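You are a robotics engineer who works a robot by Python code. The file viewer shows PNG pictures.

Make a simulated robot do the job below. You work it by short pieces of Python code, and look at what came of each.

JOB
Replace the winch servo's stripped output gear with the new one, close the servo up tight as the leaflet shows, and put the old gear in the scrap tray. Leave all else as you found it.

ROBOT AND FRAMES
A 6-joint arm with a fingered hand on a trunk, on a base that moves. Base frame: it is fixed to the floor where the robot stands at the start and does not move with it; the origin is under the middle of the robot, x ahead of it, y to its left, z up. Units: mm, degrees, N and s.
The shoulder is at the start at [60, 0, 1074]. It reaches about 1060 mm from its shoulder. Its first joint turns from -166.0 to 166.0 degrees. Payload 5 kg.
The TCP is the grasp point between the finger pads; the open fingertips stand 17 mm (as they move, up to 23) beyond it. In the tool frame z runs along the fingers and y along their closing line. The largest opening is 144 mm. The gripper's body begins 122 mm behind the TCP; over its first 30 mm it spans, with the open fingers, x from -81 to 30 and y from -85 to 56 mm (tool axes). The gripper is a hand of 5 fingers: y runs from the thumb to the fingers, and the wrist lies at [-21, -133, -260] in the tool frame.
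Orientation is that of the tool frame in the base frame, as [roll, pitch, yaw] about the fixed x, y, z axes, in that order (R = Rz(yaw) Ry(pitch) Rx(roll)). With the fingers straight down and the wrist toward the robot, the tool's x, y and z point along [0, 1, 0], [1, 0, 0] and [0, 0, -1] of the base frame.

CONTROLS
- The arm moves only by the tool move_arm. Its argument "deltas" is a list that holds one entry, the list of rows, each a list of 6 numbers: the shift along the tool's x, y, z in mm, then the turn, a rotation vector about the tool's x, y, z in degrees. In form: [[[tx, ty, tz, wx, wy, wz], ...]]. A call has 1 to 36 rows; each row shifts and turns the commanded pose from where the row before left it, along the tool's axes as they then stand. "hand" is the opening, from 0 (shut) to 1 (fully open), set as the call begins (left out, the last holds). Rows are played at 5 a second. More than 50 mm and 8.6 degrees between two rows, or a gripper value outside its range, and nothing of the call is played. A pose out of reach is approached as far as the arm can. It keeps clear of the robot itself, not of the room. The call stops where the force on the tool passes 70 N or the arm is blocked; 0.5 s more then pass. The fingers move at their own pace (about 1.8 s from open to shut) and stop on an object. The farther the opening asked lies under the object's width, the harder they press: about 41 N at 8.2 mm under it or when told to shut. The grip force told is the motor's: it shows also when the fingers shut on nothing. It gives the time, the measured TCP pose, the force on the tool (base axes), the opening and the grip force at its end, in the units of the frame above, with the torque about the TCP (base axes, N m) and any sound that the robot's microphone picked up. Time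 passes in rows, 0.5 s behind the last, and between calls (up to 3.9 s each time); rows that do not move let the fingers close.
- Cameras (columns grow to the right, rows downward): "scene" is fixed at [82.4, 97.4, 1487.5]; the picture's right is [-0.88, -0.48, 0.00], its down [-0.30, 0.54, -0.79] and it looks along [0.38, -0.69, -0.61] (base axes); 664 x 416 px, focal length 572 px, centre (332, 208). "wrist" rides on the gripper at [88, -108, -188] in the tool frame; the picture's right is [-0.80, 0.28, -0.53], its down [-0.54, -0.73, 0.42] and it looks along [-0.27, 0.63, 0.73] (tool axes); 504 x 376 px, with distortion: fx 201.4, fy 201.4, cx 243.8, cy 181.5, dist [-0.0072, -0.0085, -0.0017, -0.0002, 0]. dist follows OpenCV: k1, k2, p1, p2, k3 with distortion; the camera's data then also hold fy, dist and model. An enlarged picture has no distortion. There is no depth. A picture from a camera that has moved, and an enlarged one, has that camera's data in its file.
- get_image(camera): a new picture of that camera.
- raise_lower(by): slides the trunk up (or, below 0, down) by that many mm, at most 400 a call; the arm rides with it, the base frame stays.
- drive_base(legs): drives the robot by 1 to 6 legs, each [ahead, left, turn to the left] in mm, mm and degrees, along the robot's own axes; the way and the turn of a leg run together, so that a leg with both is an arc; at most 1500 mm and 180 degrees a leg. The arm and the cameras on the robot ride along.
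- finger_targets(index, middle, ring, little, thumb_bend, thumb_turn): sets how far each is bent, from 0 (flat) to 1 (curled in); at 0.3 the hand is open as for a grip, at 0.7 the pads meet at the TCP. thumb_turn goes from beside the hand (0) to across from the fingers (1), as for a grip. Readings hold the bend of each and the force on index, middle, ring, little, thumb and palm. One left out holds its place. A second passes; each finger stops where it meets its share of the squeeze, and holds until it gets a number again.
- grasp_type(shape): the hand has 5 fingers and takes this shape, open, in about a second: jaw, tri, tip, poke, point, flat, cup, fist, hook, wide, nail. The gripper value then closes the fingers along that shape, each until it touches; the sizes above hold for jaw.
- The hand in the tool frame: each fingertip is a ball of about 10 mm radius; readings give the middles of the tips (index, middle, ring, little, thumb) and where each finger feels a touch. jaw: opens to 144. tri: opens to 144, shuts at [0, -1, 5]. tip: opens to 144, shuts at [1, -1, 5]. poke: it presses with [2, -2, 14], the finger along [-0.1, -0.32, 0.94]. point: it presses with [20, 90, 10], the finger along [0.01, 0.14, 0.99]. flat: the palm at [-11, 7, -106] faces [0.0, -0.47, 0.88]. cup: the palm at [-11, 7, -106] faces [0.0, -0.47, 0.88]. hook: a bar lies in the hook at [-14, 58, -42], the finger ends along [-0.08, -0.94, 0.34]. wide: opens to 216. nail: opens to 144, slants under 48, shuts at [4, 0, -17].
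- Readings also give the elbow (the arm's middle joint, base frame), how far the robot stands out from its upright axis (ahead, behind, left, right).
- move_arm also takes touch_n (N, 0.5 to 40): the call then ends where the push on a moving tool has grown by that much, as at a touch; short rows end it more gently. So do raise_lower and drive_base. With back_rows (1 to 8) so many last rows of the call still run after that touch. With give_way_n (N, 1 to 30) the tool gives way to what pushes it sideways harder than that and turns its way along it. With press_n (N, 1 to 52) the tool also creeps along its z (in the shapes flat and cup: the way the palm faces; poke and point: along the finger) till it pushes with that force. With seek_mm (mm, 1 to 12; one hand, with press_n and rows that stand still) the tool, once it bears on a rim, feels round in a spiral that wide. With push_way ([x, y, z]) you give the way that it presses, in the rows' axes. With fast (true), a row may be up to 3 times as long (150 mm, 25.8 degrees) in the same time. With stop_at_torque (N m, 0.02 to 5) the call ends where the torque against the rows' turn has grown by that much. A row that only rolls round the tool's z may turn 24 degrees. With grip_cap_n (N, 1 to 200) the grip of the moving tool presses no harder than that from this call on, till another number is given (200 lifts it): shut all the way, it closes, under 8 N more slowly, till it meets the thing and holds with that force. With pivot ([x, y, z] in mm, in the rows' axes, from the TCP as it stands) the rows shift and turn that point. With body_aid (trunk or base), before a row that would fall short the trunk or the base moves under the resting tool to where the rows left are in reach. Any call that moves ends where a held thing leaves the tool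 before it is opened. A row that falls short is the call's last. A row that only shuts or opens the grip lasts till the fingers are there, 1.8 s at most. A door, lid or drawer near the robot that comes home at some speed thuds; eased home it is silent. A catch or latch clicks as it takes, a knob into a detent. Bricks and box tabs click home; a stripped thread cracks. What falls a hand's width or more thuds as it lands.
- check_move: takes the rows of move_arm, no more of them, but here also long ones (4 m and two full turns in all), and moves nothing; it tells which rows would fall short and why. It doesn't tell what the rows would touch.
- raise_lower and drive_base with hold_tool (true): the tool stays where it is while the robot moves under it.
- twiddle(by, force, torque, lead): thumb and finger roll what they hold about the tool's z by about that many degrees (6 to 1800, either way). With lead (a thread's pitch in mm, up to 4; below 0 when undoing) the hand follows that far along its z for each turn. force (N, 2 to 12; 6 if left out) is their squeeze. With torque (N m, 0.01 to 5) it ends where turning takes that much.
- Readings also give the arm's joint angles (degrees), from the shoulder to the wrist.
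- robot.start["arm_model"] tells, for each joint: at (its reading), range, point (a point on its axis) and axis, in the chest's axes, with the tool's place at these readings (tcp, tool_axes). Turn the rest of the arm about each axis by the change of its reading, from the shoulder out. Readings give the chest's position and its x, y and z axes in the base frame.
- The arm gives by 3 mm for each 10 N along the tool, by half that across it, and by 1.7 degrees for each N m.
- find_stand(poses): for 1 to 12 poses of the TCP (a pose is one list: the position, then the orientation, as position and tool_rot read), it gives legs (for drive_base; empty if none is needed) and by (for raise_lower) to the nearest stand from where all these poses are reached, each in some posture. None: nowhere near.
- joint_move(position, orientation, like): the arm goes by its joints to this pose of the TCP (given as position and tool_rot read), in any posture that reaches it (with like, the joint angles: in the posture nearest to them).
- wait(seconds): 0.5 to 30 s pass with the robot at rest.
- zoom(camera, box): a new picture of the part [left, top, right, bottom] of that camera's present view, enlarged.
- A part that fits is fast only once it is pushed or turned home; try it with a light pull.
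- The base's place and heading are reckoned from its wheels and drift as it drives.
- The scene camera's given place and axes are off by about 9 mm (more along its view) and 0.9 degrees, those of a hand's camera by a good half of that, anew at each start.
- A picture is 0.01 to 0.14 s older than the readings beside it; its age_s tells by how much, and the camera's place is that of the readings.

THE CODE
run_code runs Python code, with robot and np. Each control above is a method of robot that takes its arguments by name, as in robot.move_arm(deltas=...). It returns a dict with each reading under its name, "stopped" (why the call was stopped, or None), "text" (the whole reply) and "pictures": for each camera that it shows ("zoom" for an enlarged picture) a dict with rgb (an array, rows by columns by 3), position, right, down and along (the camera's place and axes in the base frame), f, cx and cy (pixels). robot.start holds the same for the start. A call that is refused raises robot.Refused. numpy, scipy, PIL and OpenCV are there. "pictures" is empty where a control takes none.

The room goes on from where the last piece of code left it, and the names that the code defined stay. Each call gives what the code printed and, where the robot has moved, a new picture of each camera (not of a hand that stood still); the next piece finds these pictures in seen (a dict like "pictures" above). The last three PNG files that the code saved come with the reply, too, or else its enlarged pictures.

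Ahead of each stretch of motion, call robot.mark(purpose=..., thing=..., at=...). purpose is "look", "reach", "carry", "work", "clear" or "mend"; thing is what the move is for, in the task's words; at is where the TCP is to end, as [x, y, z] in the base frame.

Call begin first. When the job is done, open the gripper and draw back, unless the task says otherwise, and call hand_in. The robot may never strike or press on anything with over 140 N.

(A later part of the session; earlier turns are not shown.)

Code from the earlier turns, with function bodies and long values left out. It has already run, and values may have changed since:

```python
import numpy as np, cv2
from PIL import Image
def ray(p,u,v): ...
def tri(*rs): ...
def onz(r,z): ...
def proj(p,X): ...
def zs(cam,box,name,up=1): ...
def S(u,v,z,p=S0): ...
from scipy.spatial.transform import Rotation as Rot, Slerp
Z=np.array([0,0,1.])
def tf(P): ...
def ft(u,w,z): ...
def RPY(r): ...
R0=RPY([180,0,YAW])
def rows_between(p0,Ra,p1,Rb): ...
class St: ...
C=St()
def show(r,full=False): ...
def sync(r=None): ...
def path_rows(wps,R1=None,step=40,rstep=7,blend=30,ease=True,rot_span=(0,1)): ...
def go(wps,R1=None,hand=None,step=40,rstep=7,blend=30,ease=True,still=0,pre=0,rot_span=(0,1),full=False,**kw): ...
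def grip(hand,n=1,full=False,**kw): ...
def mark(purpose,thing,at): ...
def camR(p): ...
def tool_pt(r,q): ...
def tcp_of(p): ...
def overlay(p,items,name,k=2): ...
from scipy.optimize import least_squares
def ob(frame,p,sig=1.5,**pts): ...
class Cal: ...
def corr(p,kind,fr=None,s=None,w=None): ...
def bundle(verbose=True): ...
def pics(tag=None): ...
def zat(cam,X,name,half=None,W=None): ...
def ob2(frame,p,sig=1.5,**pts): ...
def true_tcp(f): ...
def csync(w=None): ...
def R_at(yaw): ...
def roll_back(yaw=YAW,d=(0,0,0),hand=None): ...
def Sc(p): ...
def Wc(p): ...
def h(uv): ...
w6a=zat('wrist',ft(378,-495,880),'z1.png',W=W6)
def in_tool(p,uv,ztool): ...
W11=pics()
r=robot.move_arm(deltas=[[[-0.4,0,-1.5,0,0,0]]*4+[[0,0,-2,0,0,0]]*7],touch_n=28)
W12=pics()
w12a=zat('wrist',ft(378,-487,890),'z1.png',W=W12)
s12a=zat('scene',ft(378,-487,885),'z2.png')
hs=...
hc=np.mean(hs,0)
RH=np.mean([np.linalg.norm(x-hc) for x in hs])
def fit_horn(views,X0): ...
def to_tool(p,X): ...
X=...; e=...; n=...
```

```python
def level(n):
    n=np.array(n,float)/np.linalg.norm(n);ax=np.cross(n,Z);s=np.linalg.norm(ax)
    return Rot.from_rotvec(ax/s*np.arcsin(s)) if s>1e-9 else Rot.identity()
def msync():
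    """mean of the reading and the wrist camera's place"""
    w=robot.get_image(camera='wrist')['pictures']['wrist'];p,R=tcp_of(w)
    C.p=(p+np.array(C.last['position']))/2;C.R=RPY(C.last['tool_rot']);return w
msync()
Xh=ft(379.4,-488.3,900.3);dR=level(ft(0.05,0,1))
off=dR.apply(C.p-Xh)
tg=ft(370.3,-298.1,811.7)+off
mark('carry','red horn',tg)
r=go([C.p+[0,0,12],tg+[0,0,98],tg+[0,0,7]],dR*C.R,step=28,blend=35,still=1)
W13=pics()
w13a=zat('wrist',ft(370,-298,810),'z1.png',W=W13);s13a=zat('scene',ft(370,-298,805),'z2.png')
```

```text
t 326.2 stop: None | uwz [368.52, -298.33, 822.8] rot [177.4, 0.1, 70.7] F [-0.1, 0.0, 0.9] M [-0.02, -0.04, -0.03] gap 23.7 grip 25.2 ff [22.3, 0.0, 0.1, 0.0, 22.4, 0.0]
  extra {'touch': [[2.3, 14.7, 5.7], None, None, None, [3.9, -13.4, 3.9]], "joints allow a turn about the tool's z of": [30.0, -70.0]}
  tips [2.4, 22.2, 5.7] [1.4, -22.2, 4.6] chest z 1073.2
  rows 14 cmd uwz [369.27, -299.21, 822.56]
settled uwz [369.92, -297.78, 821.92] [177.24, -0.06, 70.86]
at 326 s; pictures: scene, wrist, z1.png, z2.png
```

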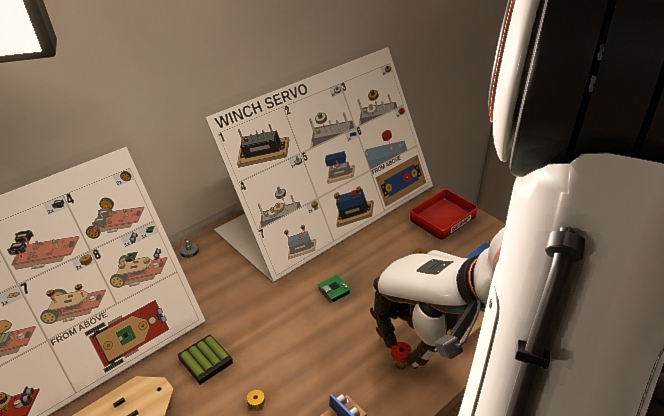

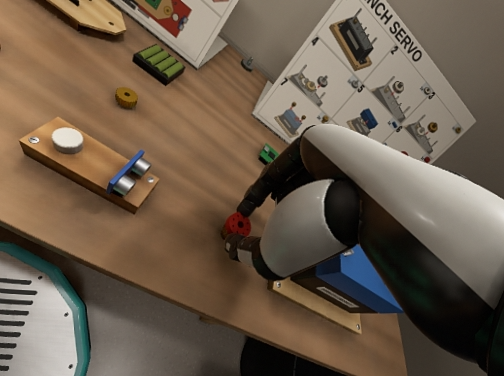

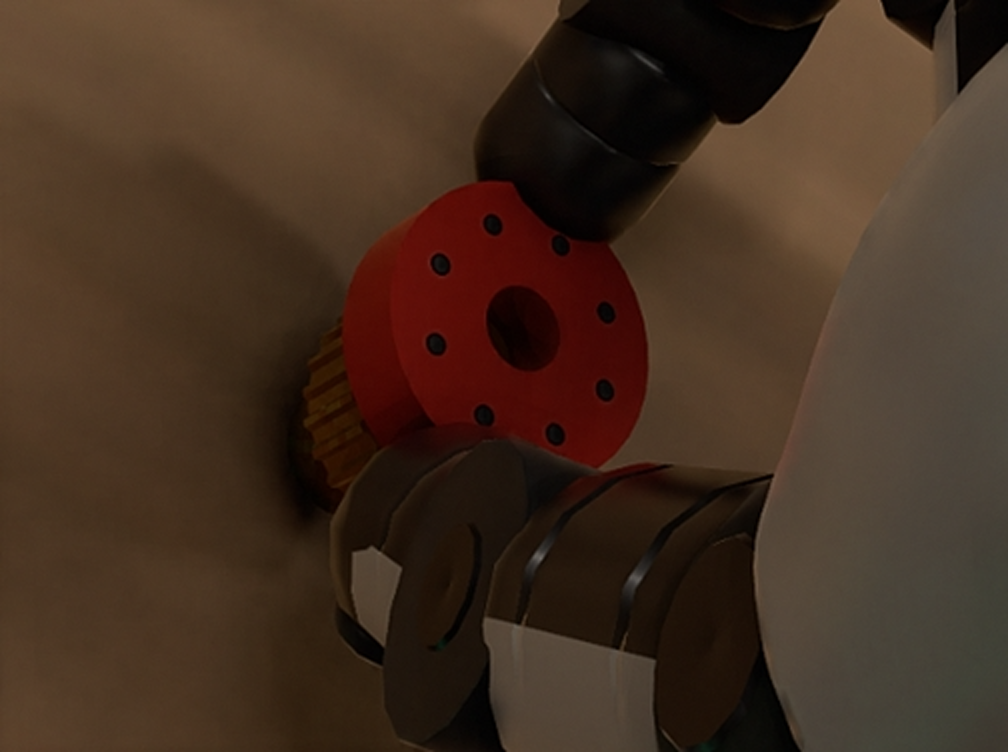

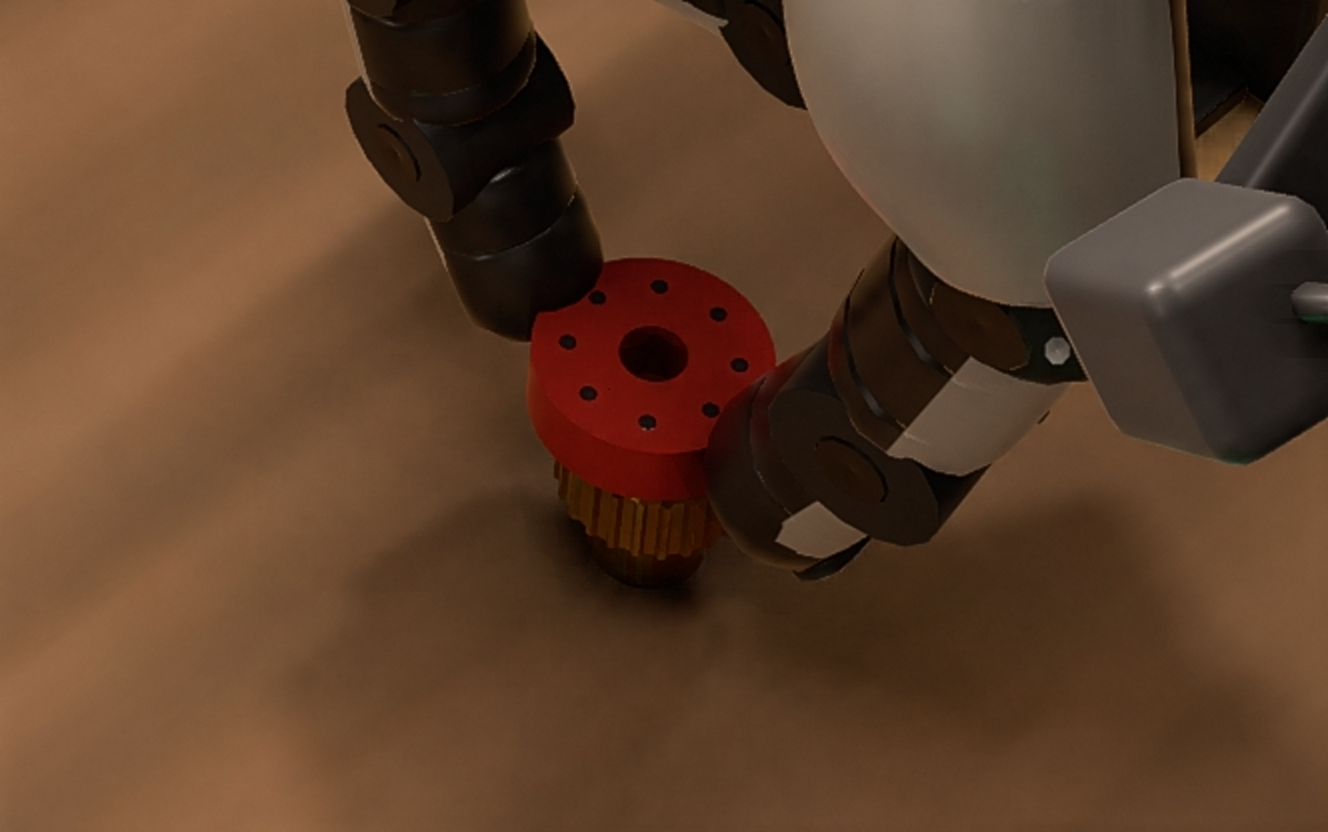

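```python
X,n,e=fit_horn([(Wc(w13a),{0:(492,224),1:(560,245),2:(606,312),3:(604,390),4:(555,434),5:(484,415),6:(435,344),7:(441,264),-1:(523,328)})],ft(370,-298,820))
print('wrist',tf(X),(tf(n)).round(3).tolist(),e,'tool',to_tool(w13a,X))
X,n,e=fit_horn([(Sc(s13a),{0:(597,297),1:(659,286),2:(718,314),3:(739,365),4:(710,410),5:(647,422),6:(588,393),7:(567,342),-1:(653,353)})],ft(370,-298,820))
print('scene',tf(X),(tf(n)).round(3).tolist(),e, 'on z',tf(onz(ray(Sc(s13a),*h((653,353))),818.7)))
```

```text
wrist [ 370.5 -294.9  818.4] [0.008, -0.015, 1.0] 0.17952118170633954 tool [2.9 0.5 3.6]
scene [ 371.8 -297.4  815.7] [0.004, -0.018, 1.0] 0.10855871953125616 on z [ 370.4 -295.6  818.7]
at 326 s; pictures: none, as the robot has not moved
```

```python
p=tf(C.p)
r=go([ft(p[0]-0.2,p[1]-2.4,p[2]-3),ft(p[0]-0.2,p[1]-2.4,p[2]-11)],step=1.0,ease=False,blend=1,touch_n=1.5,still=0)
W14=pics()
s14a=zat('scene',ft(370,-298,805),'z2.png')
print(tf(C.p))
```

```text
t 328.7 stop: stopped in row 10: the force on the tool changed by as much as was asked; the commanded pose now lies on the row's line, as far along as the tool got | uwz [368.27, -300.64, 816.2] rot [177.4, 0.1, 70.7] F [-0.5, 0.2, 0.7] M [-0.04, -0.02, -0.02] gap 23.7 grip 24.9 ff [22.7, 0.0, 0.1, 0.0, 22.7, 0.0]
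  extra {'touch': [[2.5, 15.0, 5.9], None, None, None, [3.0, -14.4, 3.8]], "joints allow a turn about the tool's z of": [30.0, -70.0], 'stopped in row 10': "the force on the tool changed by as much as was asked; the commanded pose now lies on the row's line, as far along as the tool got"}
  tips [2.4, 22.2, 5.7] [1.4, -22.2, 4.6] chest z 1073.2
  rows 12 cmd uwz [368.27, -300.64, 816.2]
settled uwz [369.95, -301.78, 814.55] [177.13, -0.12, 70.83]
[ 368.3 -300.6  816.2]
at 329 s; pictures: scene, wrist, z2.png
```

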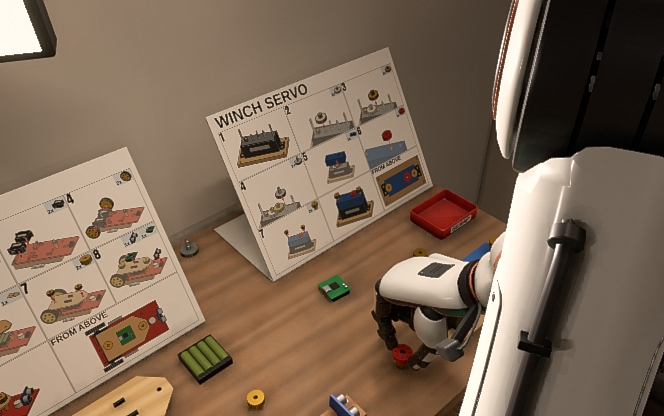

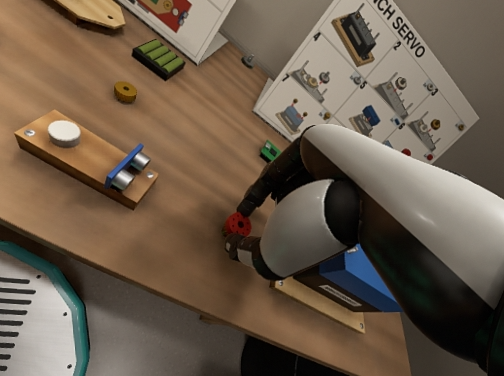

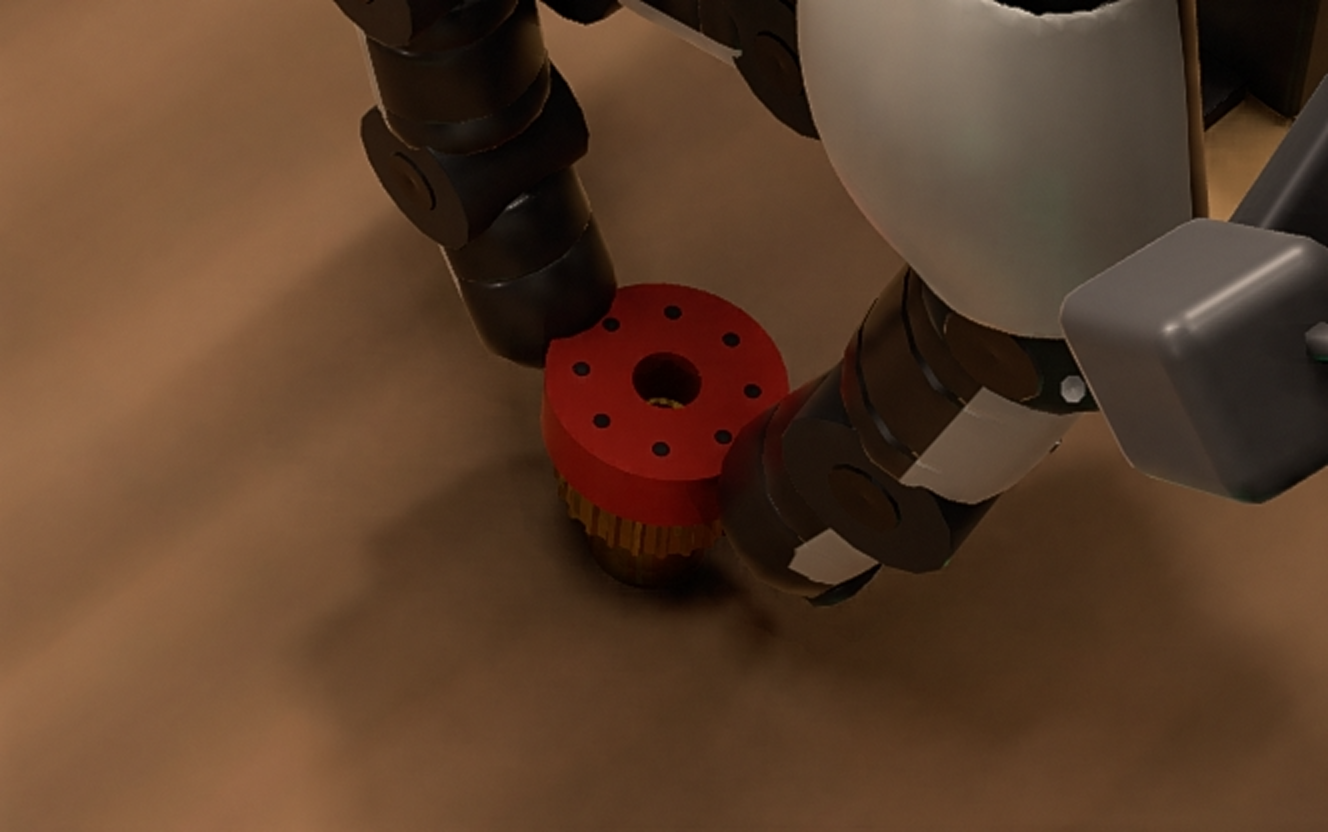

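```python
hornpark_tcp=(np.array(C.last['position']),C.R)
msync()
mark('clear','red horn',C.p+[0,0,30])
r=grip(42/144,n=2,grip_cap_n=12)
tg=ft(378.5,-519.0,893)
mark('reach','far thumb nut',tg)
p=tf(C.p)
r=go([ft(p[0],p[1],930),ft(378.5,-519.0,940),ft(378.5,-519.0,905)],R0,step=32,blend=40,rot_span=(0.2,0.8),still=1)
W15=pics()
w15a=zat('wrist',ft(378,-518,893),'z1.png',W=W15);s15a=zat('scene',ft(378,-505,893),'z2.png');s15b=zat('scene',ft(370,-298,805),'z3.png')
```

```text
t 330.4 stop: None | uwz [368.31, -300.74, 815.8] rot [177.4, 0.1, 70.7] F [0.1, 0.4, 0.9] M [-0.02, -0.02, 0.01] gap 43.5 grip 0.0 ff [0.0, 0.0, 0.1, 0.1, 0.0, 0.1]
  extra {'mean force': [0.05, -0.07, 0.4], "joints allow a turn about the tool's z of": [30.0, -70.0]}
  tips [-0.1, 31.0, 6.4] [0.0, -31.7, 4.0] chest z 1073.2
t 333.6 stop: None | uwz [377.51, -518.65, 904.5] rot [179.6, -0.4, 70.8] F [-0.1, -0.1, -1.1] M [0.01, 0.01, -0.03] gap 43.3 grip 0.0 ff [0.1, 0.1, 0.0, 0.1, 0.0, 0.0]
  extra {"joints allow a turn about the tool's z of": [40.0, -60.0]}
  tips [-0.1, 31.0, 6.4] [0.0, -31.7, 4.0] chest z 1073.2
  rows 15 cmd uwz [378.5, -519.0, 905.0]
settled uwz [378.29, -518.3, 904.99] [179.5, -0.5, 70.76]
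at 334 s; pictures: scene, wrist, z1.png, z2.png, z3.png
```

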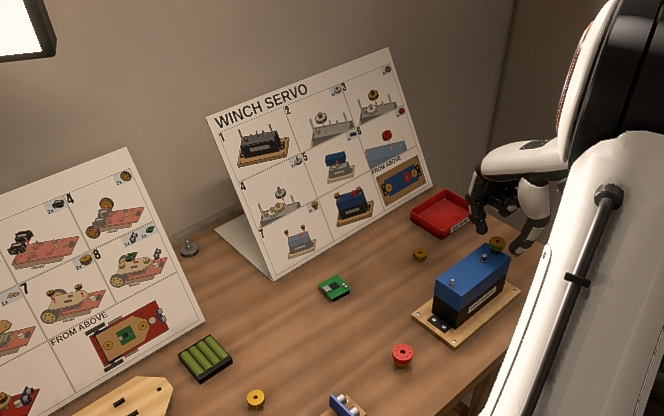

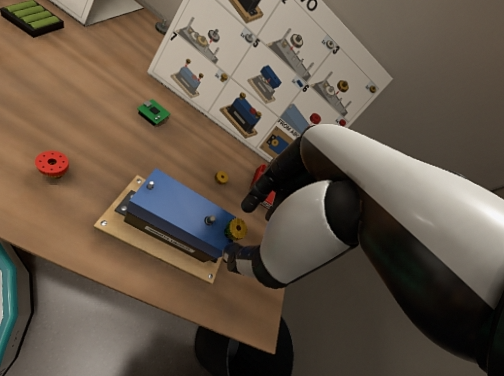

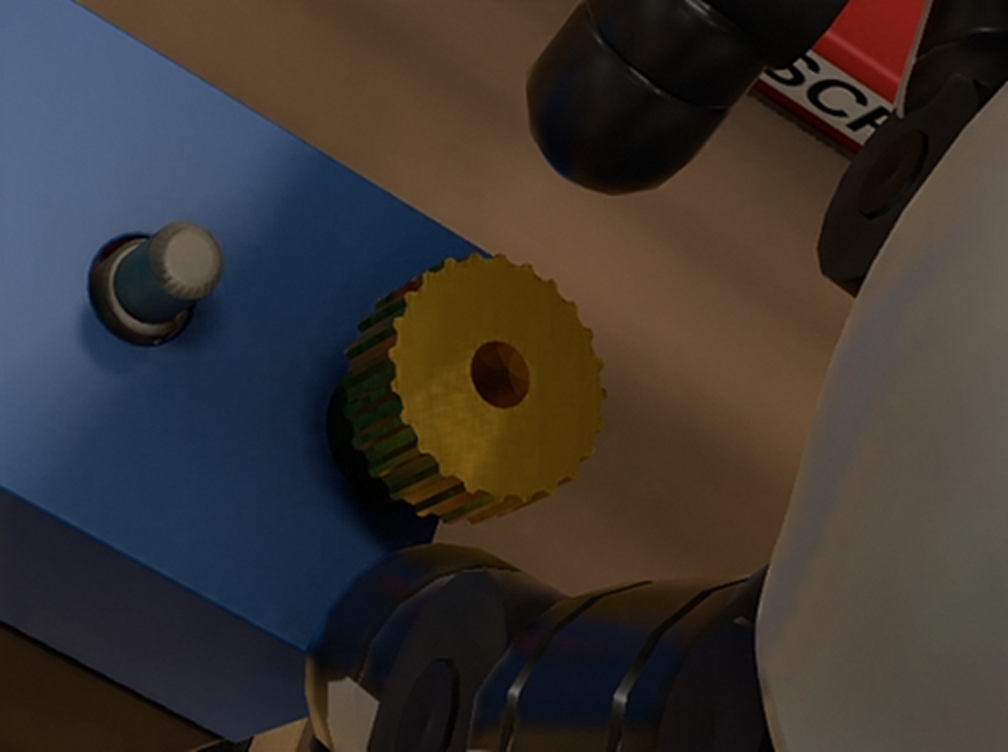

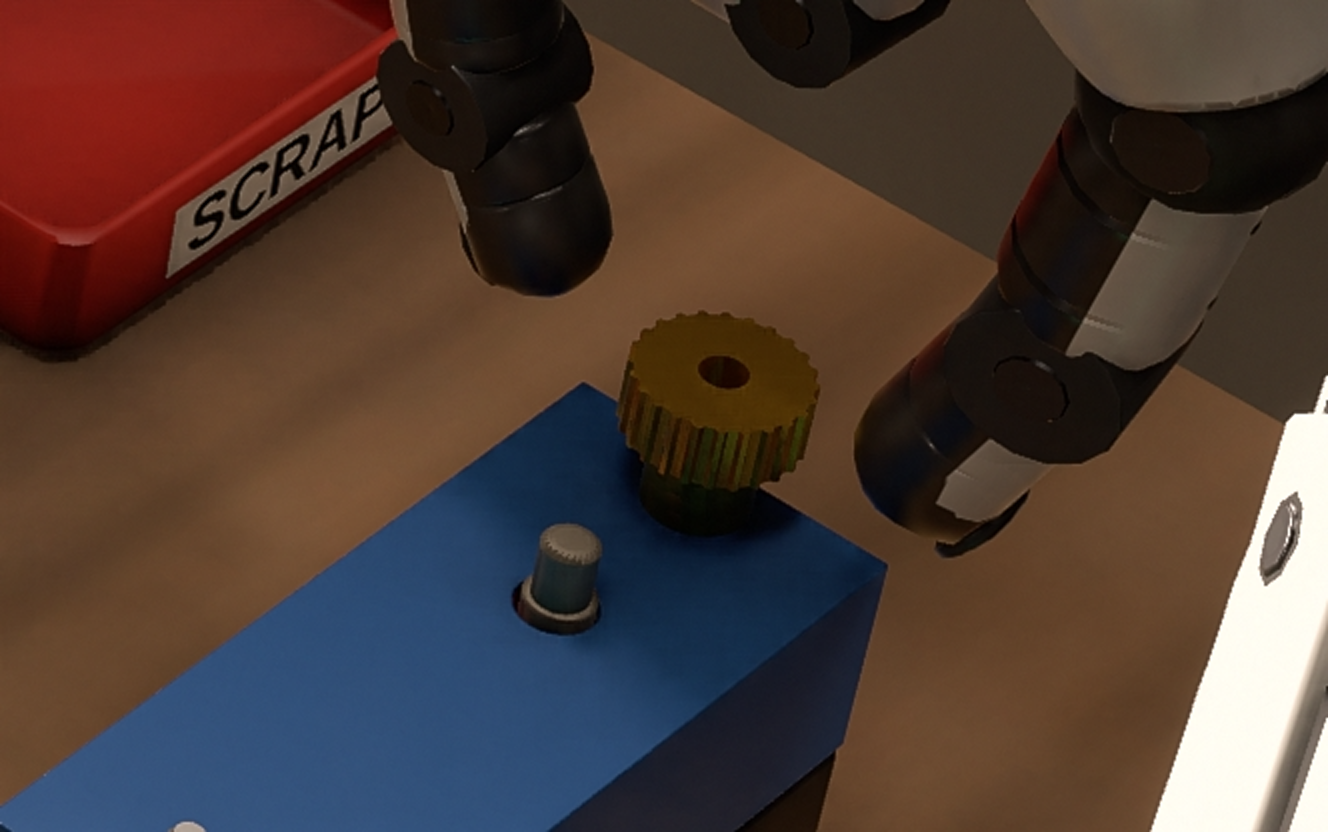

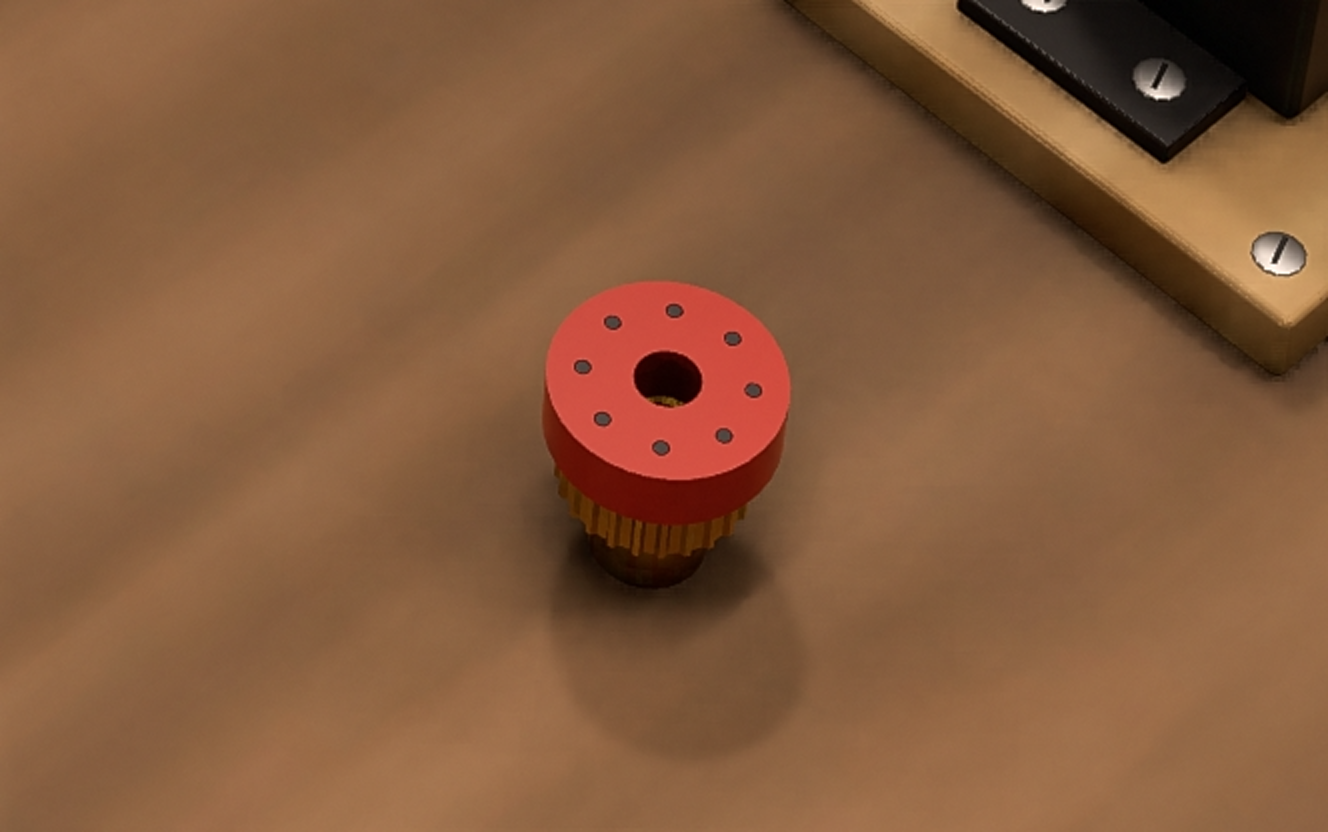

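```python
q=in_tool(w15a,h((500,374)),11.5);print('nut in tool',q)
tg=C.p+C.R.apply([q[0]-1.2,q[1]+0.4,0]);tg[2]=893
Rt=Rot.from_rotvec(ft(0,0,0))*R0
mark('reach','far thumb nut',tg)
r=go([tg],hand=33/144,step=6)
mark('work','far thumb nut',tg)
r=grip(0,n=2,grip_cap_n=18)
for a in (2.5,2.5,3,4,6):
    r=robot.move_arm(deltas=[[[0,0,0,0,0,-a]]],stop_at_torque=0.5);print(a,r['stopped'],r['tool_rot'],r['moment'],r['wrist_force'],r['fingertips'][0],r['fingertips'][4],r.get('touch'))
    C.last=r
s16a=zat('scene',ft(378,-505,893),'z2.png')
```

```text
nut in tool [ 0.3 -0.4 11.5]
t 335.3 stop: None | uwz [378.13, -519.81, 891.7] rot [179.5, -0.4, 70.8] F [0.3, -0.5, 0.1] M [0.04, 0.01, -0.04] gap 30.3 grip 0.1 ff [0.0, 0.1, 0.0, 0.0, 0.1, 0.0]
  extra {"joints allow a turn about the tool's z of": [50.0, -60.0]}
  tips [0.4, 26.2, 5.9] [-0.2, -26.8, 4.6] chest z 1073.2
  rows 6 cmd uwz [378.52, -519.9, 893.0]
t 336.8 stop: None | uwz [378.29, -519.97, 891.5] rot [179.5, -0.3, 70.7] F [-0.7, -3.0, 0.6] M [-0.06, -0.04, -0.02] gap 20.2 grip 17.1 ff [17.1, 0.1, 0.1, 0.1, 15.5, 0.1]
  extra {'mean force': [-0.04, -1.35, -0.29], 'touch': [[1.8, 11.8, 4.9], None, None, None, [1.2, -12.9, 5.1]], "joints allow a turn about the tool's z of": [50.0, -60.0]}
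  tips [1.2, 19.6, 4.9] [0.1, -21.4, 4.3] chest z 1073.1
2.5 None [179.5, -0.1, 73.2] [-0.01, -0.03, -0.04] [0.3, -3.1, 0.0] [1.2, 19.6, 4.9] [0.1, -21.4, 4.3] [[2.0, 12.0, 5.3], None, None, None, [1.3, -13.0, 4.0]]
2.5 None [179.6, -0.1, 75.4] [-0.07, 0.01, 0.0] [0.5, -2.4, -0.3] [1.2, 19.6, 4.9] [0.1, -21.4, 4.3] [[0.7, 12.4, 5.5], None, None, None, [2.5, -12.4, 3.9]]
3 None [179.5, -0.1, 78.5] [-0.01, -0.01, -0.05] [0.8, -3.0, 0.4] [1.2, 19.6, 4.9] [1.0, -20.9, 3.7] [[-0.8, 12.1, 5.2], None, None, None, [2.2, -13.4, 4.2]]
4 None [179.4, 0.1, 82.6] [0.0, -0.01, -0.04] [-0.4, -0.8, -0.1] [1.2, 20.0, 6.0] [2.1, -21.6, 4.0] [[-0.3, 11.8, 6.1], None, None, None, [1.8, -11.6, 3.8]]
6 None [179.4, 0.1, 88.6] [-0.02, 0.01, -0.08] [-0.9, -1.0, -0.5] [1.2, 18.2, 6.6] [2.1, -21.6, 4.0] [[0.1, 11.9, 5.0], None, None, None, [2.7, -11.8, 4.4]]
at 340 s; pictures: scene, wrist, z2.png
```

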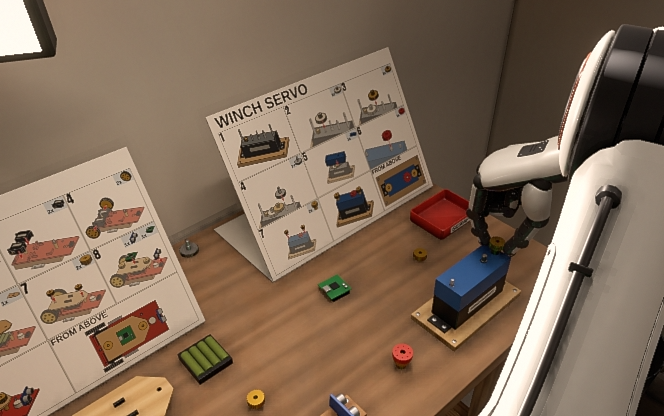

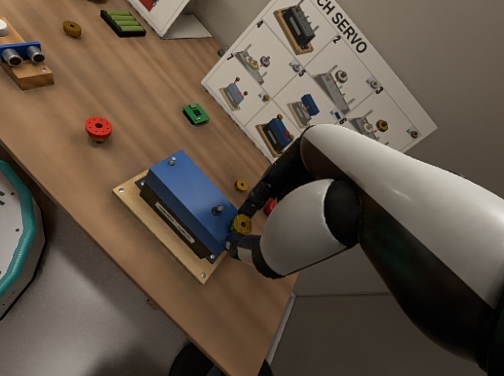

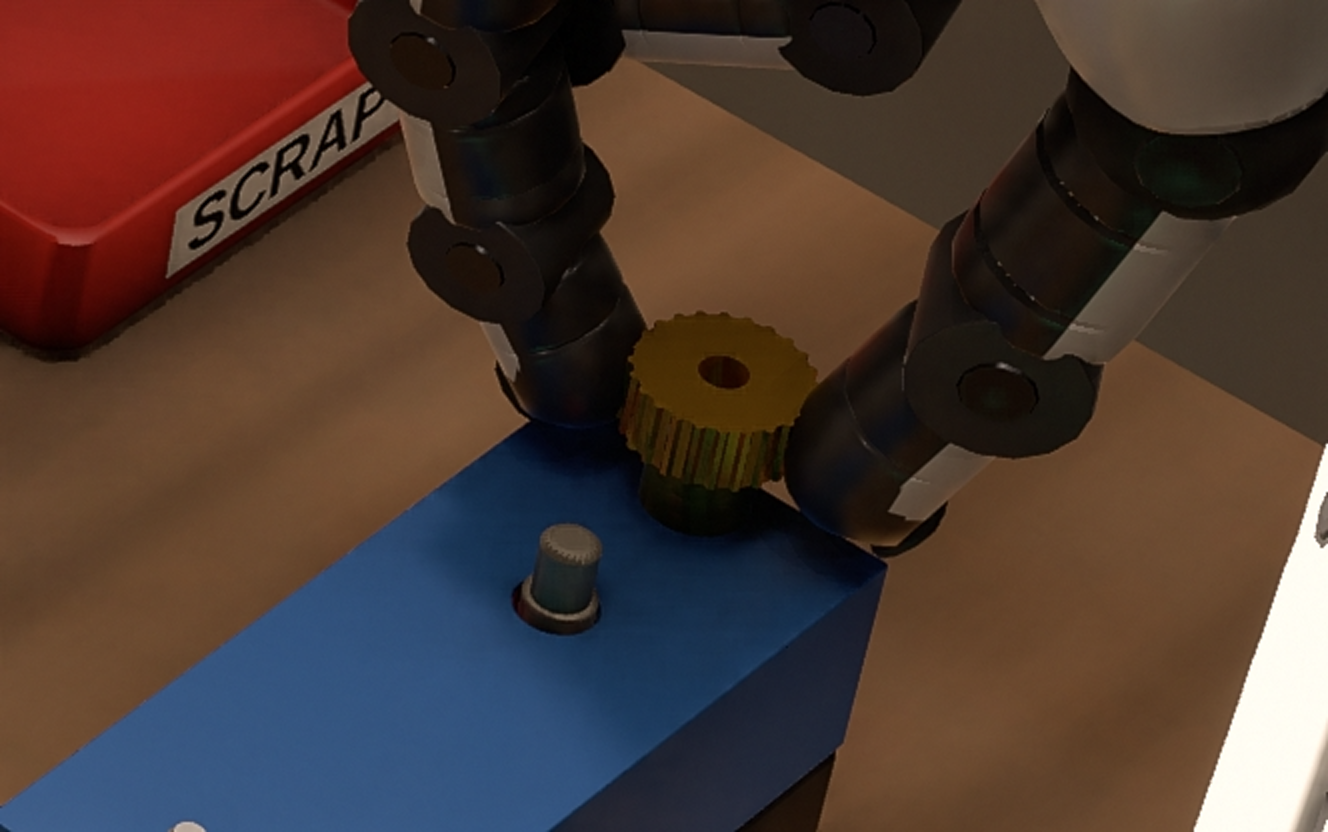

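```python
for a in (5,6,7,8):
    r=robot.move_arm(deltas=[[[0,0,0,0,0,-a]]],stop_at_torque=0.5);print(a,r['stopped'],r['tool_rot'],r['moment'],r['wrist_force'],r['fingertips'][0],r['fingertips'][4],r.get('touch'))
    C.last=r
s17a=zat('scene',ft(378,-505,893),'z2.png')
def knurl_phase(p,X,rad=12.6,N=24):
    a=np.radians(np.arange(0,360,1.0));g=p['rgb'].astype(float).sum(2)
    P=np.array([proj(Sc(p),X+rad*np.array([np.cos(t),np.sin(t),0])) for t in a])
    v=cv2.remap(g.astype(np.float32),(P[:,0]-.5).astype(np.float32)[None],(P[:,1]-.5).astype(np.float32)[None],cv2.INTER_LINEAR)[0]
    return v
crop=lambda p:cv2.resize(p['rgb'][140:260,290:430],None,fx=3.2,fy=3.2,interpolation=cv2.INTER_CUBIC)
Image.fromarray(np.clip(np.hstack([crop(s15a),crop(s16a),crop(s17a)]).astype(float)*2,0,255).astype(np.uint8)).save('z3.png')
```

```text
5 None [179.4, 0.3, 93.6] [0.02, -0.03, -0.11] [2.9, 0.3, 0.6] [1.2, 18.2, 6.6] [2.1, -19.4, 3.4] [[1.0, 12.1, 6.0], None, None, None, [2.2, -12.1, 3.6]]
6 None [179.2, 0.3, 99.5] [-0.01, -0.02, -0.05] [1.6, 2.9, 0.6] [1.2, 18.2, 6.6] [1.0, -20.0, 3.6] [[0.5, 12.2, 5.6], None, None, None, [0.0, -11.4, 3.9]]
7 None [179.5, 0.2, 106.4] [0.01, -0.03, -0.05] [1.6, 1.7, 0.9] [1.3, 19.5, 6.2] [1.0, -20.0, 3.6] [[2.4, 13.3, 6.3], None, None, None, [1.8, -11.6, 3.7]]
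8 None [179.3, 0.5, 114.5] [0.02, -0.05, -0.05] [1.9, 2.1, 0.0] [1.3, 19.5, 6.2] [-0.2, -20.0, 4.1] [[2.6, 13.3, 6.5], None, None, None, [0.9, -12.7, 4.1]]
at 342 s; pictures: scene, wrist, z2.png, z3.png
```

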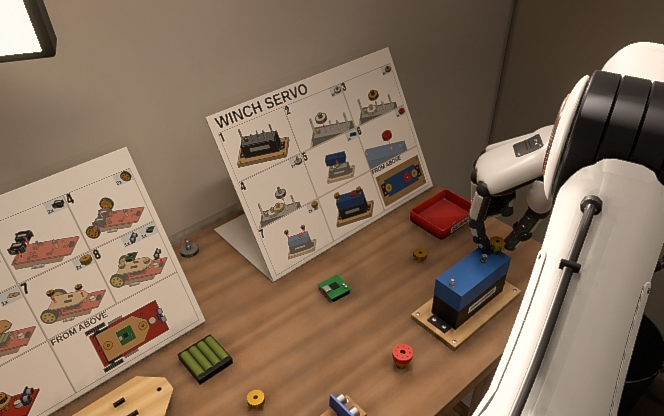

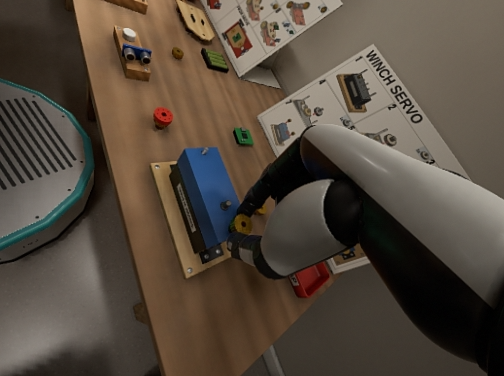

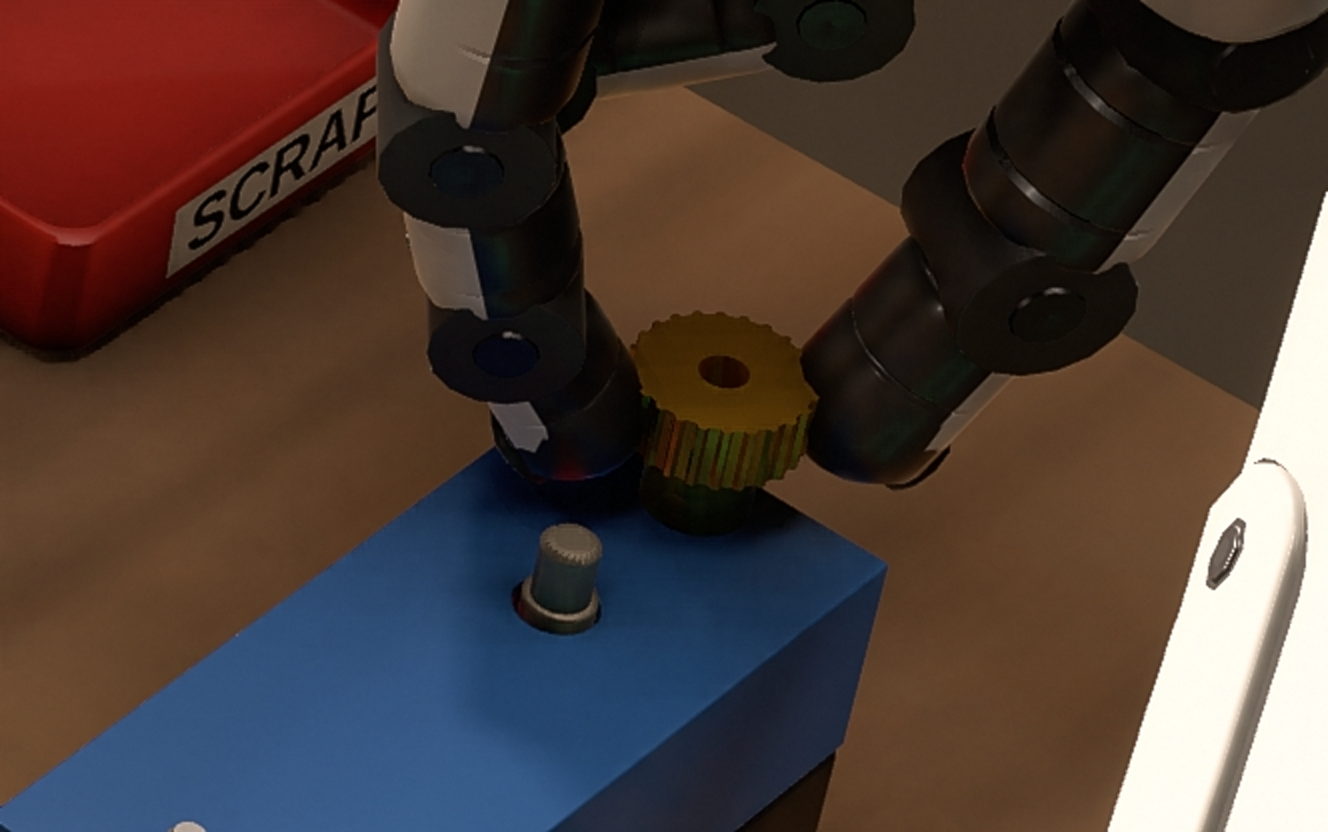

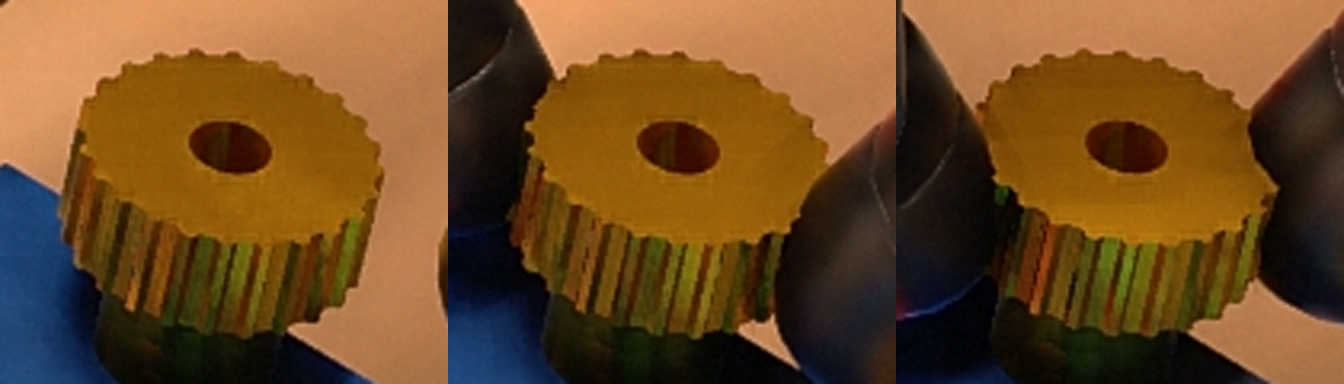

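```python
def centroid_dark(p,c,rad=20):
    g=p['rgb'].astype(float)[:,:,1];x,y=int(c[0]),int(c[1]);a=g[y-13:y+14,x-rad:x+rad+1]
    hi=np.percentile(a,80);lo=np.percentile(a,12);m=np.clip((hi-a)/(hi-lo)*2-0.5,0,1)
    ys,xs=np.mgrid[y-13:y+14,x-rad:x+rad+1];return (m*xs).sum()/m.sum(),(m*ys).sum()/m.sum()
for p in (s15a,s16a,s17a): print(np.round(centroid_dark(p,(362,186)),2).tolist())
print('px per mm of rise',(proj(Sc(s15a),ft(378,-518,894))-proj(Sc(s15a),ft(378,-518,893))).round(2).tolist())
```

```text
[361.5, 185.61]
[361.5, 185.63]
[361.55, 185.48]
px per mm of rise [0.65, -2.81]
at 342 s; pictures: none, as the robot has not moved
```

```python
def ret_stroke(tg,R=R0,hand=None):
    sync();return go([tg],R,rstep=8,ease=False,hand=hand)
turnedB=-40
mark('work','far thumb nut',ft(378.2,-519.6,897))
r=grip(32/144,n=1,grip_cap_n=12)
for i in range(2):
    r=ret_stroke(ft(378.2,-519.6,892.0-turnedB/360))
    r=robot.twiddle(by=-1440,force=8,lead=-1.0);show(r)
    turnedB+=r['fingers rolled'];print(turnedB)
    s=zat('scene',ft(378,-505,893),'z2.png');print('hole',np.round(centroid_dark(s,(362,186+turnedB/360*2.81)),2).tolist())
    if r['stopped'] or r['grip_force']>1: print(r['text']);break
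```

```text
t 343.9 stop: None | uwz [377.38, -518.28, 893.4] rot [179.4, 0.4, 114.5] F [1.2, -0.2, -0.8] M [-0.03, -0.03, -0.01] gap 33.5 grip 0.0 ff [0.1, 0.0, 0.1, 0.0, 0.1, 0.1]
  extra {'mean force': [0.88, 0.45, -0.36], "joints allow a turn about the tool's z of": [90.0, -10.0]}
  tips [-0.3, 25.6, 6.4] [0.1, -27.0, 4.3] chest z 1073.2
t 345.6 stop: None | uwz [378.55, -520.09, 890.4] rot [-179.8, -0.1, 70.6] F [-1.0, 0.0, -0.1] M [-0.01, 0.0, -0.04] gap 33.5 grip 0.1 ff [0.0, 0.0, 0.0, 0.0, 0.0, 0.1]
  extra {"joints allow a turn about the tool's z of": [40.0, -60.0]}
  tips [-0.3, 25.6, 6.4] [0.1, -27.0, 4.3] chest z 1073.2
  rows 6 cmd uwz [378.2, -519.6, 892.11]
t 418.6 stop: None | uwz [377.42, -517.2, 891.8] rot [180.0, 0.6, 110.6] F [-0.7, 0.4, 0.1] M [-0.01, 0.02, -0.03] gap 28.9 grip 0.1 ff [0.1, 0.0, 0.1, 0.1, 0.0, 0.1]
  extra {'mean force': [0.08, 0.27, -0.09], 'fingers rolled': -400.0, 'strokes': 7}
  tips [0.1, 25.6, 6.3] [-0.1, -26.3, 3.8] chest z 1073.2
-440.0
hole [362.22, 182.63]
t 420.5 stop: None | uwz [380.27, -519.27, 894.7] rot [-179.9, 0.0, 70.5] F [-0.3, 0.6, 0.9] M [0.01, -0.02, -0.03] gap 28.9 grip 0.1 ff [0.0, 0.1, 0.0, 0.0, 0.0, 0.0]
  extra {"joints allow a turn about the tool's z of": [40.0, -60.0]}
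  tips [0.1, 25.6, 6.3] [-0.1, -26.3, 3.8] chest z 1073.2
  rows 6 cmd uwz [378.2, -519.6, 893.22]
t 491.9 stop: None | uwz [378.75, -517.37, 895.5] rot [179.5, 0.9, 110.4] F [-1.1, 0.6, -0.2] M [0.0, 0.02, 0.02] gap 31.3 grip 0.1 ff [0.0, 0.0, 0.0, 0.0, 0.0, 0.1]
  extra {'mean force': [-0.15, 0.22, -0.25], 'fingers rolled': -400.0, 'strokes': 7}
  tips [0.7, 25.7, 6.4] [0.1, -27.7, 3.9] chest z 1073.2
-840.0
hole [362.9, 179.59]
at 492 s; pictures: scene, wrist, z2.png
```

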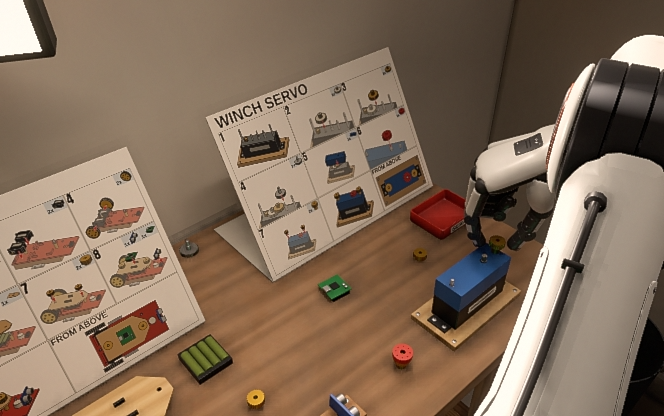

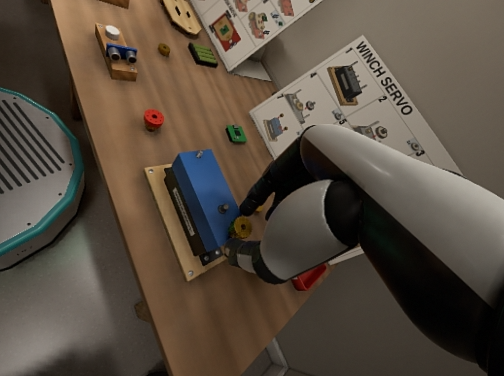

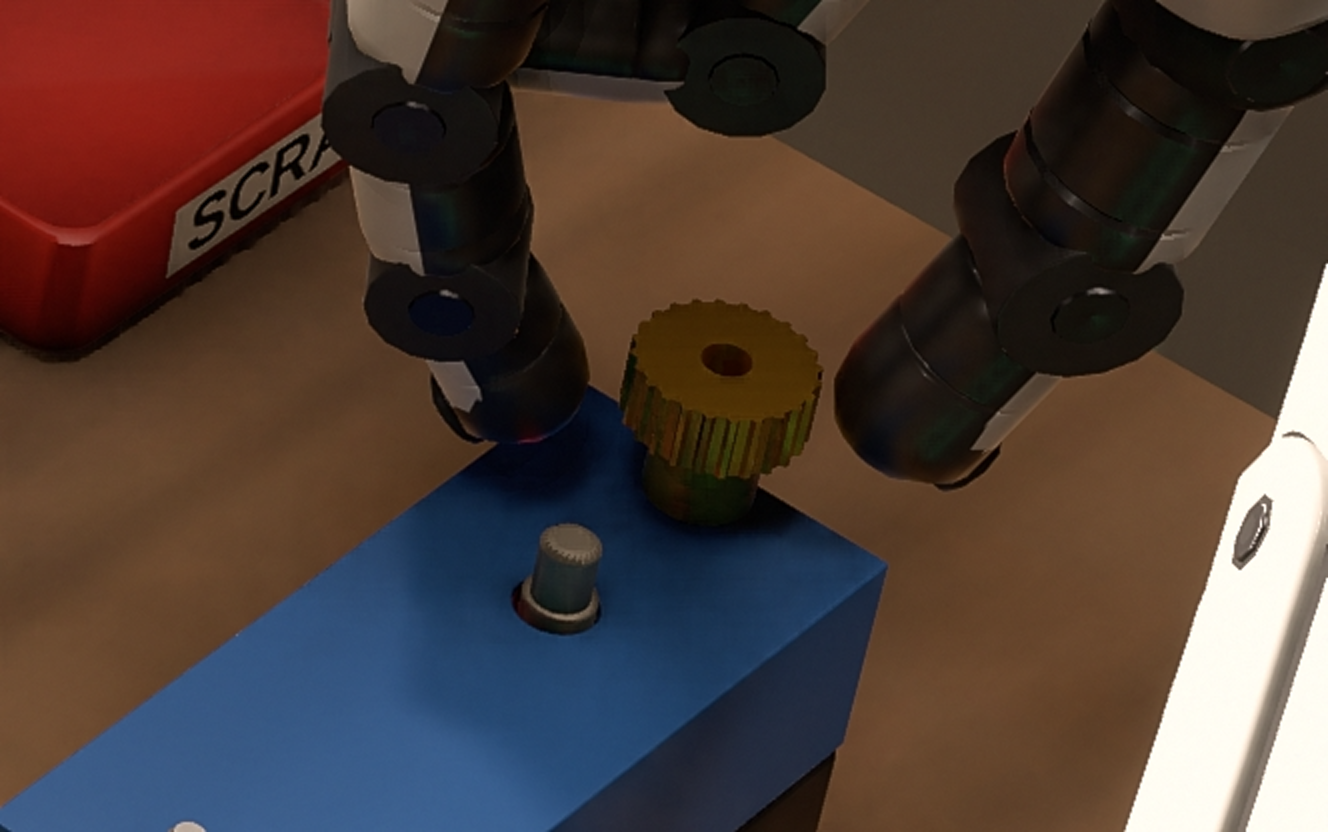

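```python
def ret2(z,duw=(0,0),R=R0):
    """return stroke: back to the upright pose, only the height is set anew"""
    sync();p=C.p+ft(duw[0],duw[1],0);p[2]=z
    return go([p],R,rstep=8,ease=False)
for i in range(3):
    r=ret2(891.8-turnedB/360,duw=(-0.8,-1.0) if i==0 else (0,0))
    r=robot.twiddle(by=-1440,force=8,lead=-1.0);show(r)
    turnedB+=r['fingers rolled'];print(turnedB)
    if r['stopped'] or r['grip_force']>1: print(r['text']);break
W18=pics()
w18a=zat('wrist',ft(378,-518,899),'z1.png',W=W18);s18a=zat('scene',ft(378,-505,893),'z2.png')
```

```text
t 493.4 stop: None | uwz [376.85, -518.89, 893.8] rot [179.8, -0.1, 70.7] F [-1.2, -0.6, -0.8] M [-0.06, -0.06, -0.03] gap 31.4 grip 0.1 ff [0.1, 0.1, 0.1, 0.1, 0.1, 0.0]
  extra {"joints allow a turn about the tool's z of": [40.0, -60.0]}
  tips [0.7, 25.7, 6.4] [0.1, -27.7, 3.9] chest z 1073.2
  rows 5 cmd uwz [377.95, -518.37, 894.13]
t 566.4 stop: None | uwz [378.5, -517.56, 894.9] rot [179.6, 0.4, 110.5] F [-0.1, 0.6, 0.1] M [0.0, -0.02, 0.0] gap 27.2 grip 0.1 ff [0.0, 0.0, 0.0, 0.0, 0.0, 0.0]
  extra {'mean force': [0.17, 0.71, -0.22], 'fingers rolled': -400.0, 'strokes': 7}
  tips [0.7, 25.2, 6.3] [-0.3, -24.9, 3.7] chest z 1073.2
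-1240.0
t 567.9 stop: None | uwz [378.57, -515.95, 895.1] rot [179.7, -0.2, 70.3] F [-0.7, 1.1, -0.7] M [0.01, 0.0, 0.0] gap 27.2 grip 0.0 ff [0.0, 0.0, 0.1, 0.0, 0.0, 0.1]
  extra {"joints allow a turn about the tool's z of": [40.0, -60.0]}
  tips [0.7, 25.2, 6.3] [-0.3, -24.9, 3.7] chest z 1073.1
  rows 5 cmd uwz [378.5, -517.56, 895.24]
t 643.4 stop: None | uwz [367.77, -503.95, 894.7] rot [179.6, 0.6, 106.2] F [0.0, 0.7, -0.7] M [0.0, -0.01, 0.01] gap 27.5 grip 0.1 ff [0.0, 0.0, 0.0, 0.0, 0.1, 0.0]
  extra {'mean force': [-0.49, 0.96, -0.05], 'fingers rolled': -336.0, 'strokes': 8}
  tips [1.1, 23.7, 6.1] [-0.3, -24.9, 3.7] chest z 1073.2
-1576.0
t 644.8 stop: None | uwz [368.63, -503.97, 897.0] rot [180.0, 0.0, 70.7] F [1.4, 0.5, -0.9] M [0.0, 0.02, 0.05] gap 27.2 grip 0.1 ff [1.9, 0.0, 0.0, 0.1, 0.0, 0.1]
  extra {'touch': [[-5.1, 18.2, 5.5], None, None, None, None], "joints allow a turn about the tool's z of": [40.0, -60.0]}
  tips [-0.4, 24.1, 5.2] [-0.3, -24.9, 3.7] chest z 1073.1
  rows 5 cmd uwz [367.77, -503.95, 896.18]
t 655.5 stop: the grip shut on nothing | uwz [369.0, -499.92, 898.4] rot [179.9, 0.5, 81.7] F [0.3, 0.2, 1.3] M [0.03, -0.02, 0.0] gap 0.0 grip 8.0 ff [0.0, 0.1, 0.0, 0.1, 0.1, 0.0]
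  extra {'mean force': [0.13, 0.29, -0.05], 'fingers rolled': -10.0, 'strokes': 1}
  tips [1.9, 8.4, 6.3] [-0.1, -7.9, 4.5] chest z 1073.2
-1586.0
time_s: 655.5
position: [182.0, -594.1, 898.4]
tool_rot: [179.9, 0.5, 81.7]
wrist_force: [0.3, 0.2, 1.3]
mean force: [0.13, 0.29, -0.05]
moment: [0.03, -0.02, 0.0]
finger_gap: 0.0
grip_force: 8.0
shape: tip
bend: [0.7, 1.0, 1.0, 1.0, 0.7, 1.0]
finger forces: [0.0, 0.1, 0.0, 0.1, 0.1, 0.0]
fingertips: [[1.9, 8.4, 6.3], [-12.5, -2.6, -82.9], [-35.1, -6.2, -92.7], [-51.8, -8.0, -100.5], [-0.1, -7.9, 4.5]]
joint angles: [91.2, 33.0, 0.0, 89.8, 24.3, 70.3, -126.2]
elbow: [53.1, -223.7, 1347.6]
trunk travel left (down, up): [-483.0, 107.0]
robot x, y, heading: [-0.9, 2.2, -0.1]
stands out: [319.0, 319.0, 319.0, 685.0]
chest position: [-1.0, -0.8, 1073.2]
chest axes: [[1.0, 0.0, 0.0003], [0.0, 1.0, 0.0014], [-0.0003, -0.0014, 1.0]]
fingers rolled: -10.0
strokes: 1
stopped: the grip shut on nothing
settled uwz [370.26, -498.74, 897.88] [179.97, 0.27, 81.91]
at 656 s; pictures: scene, wrist, z1.png, z2.png
```

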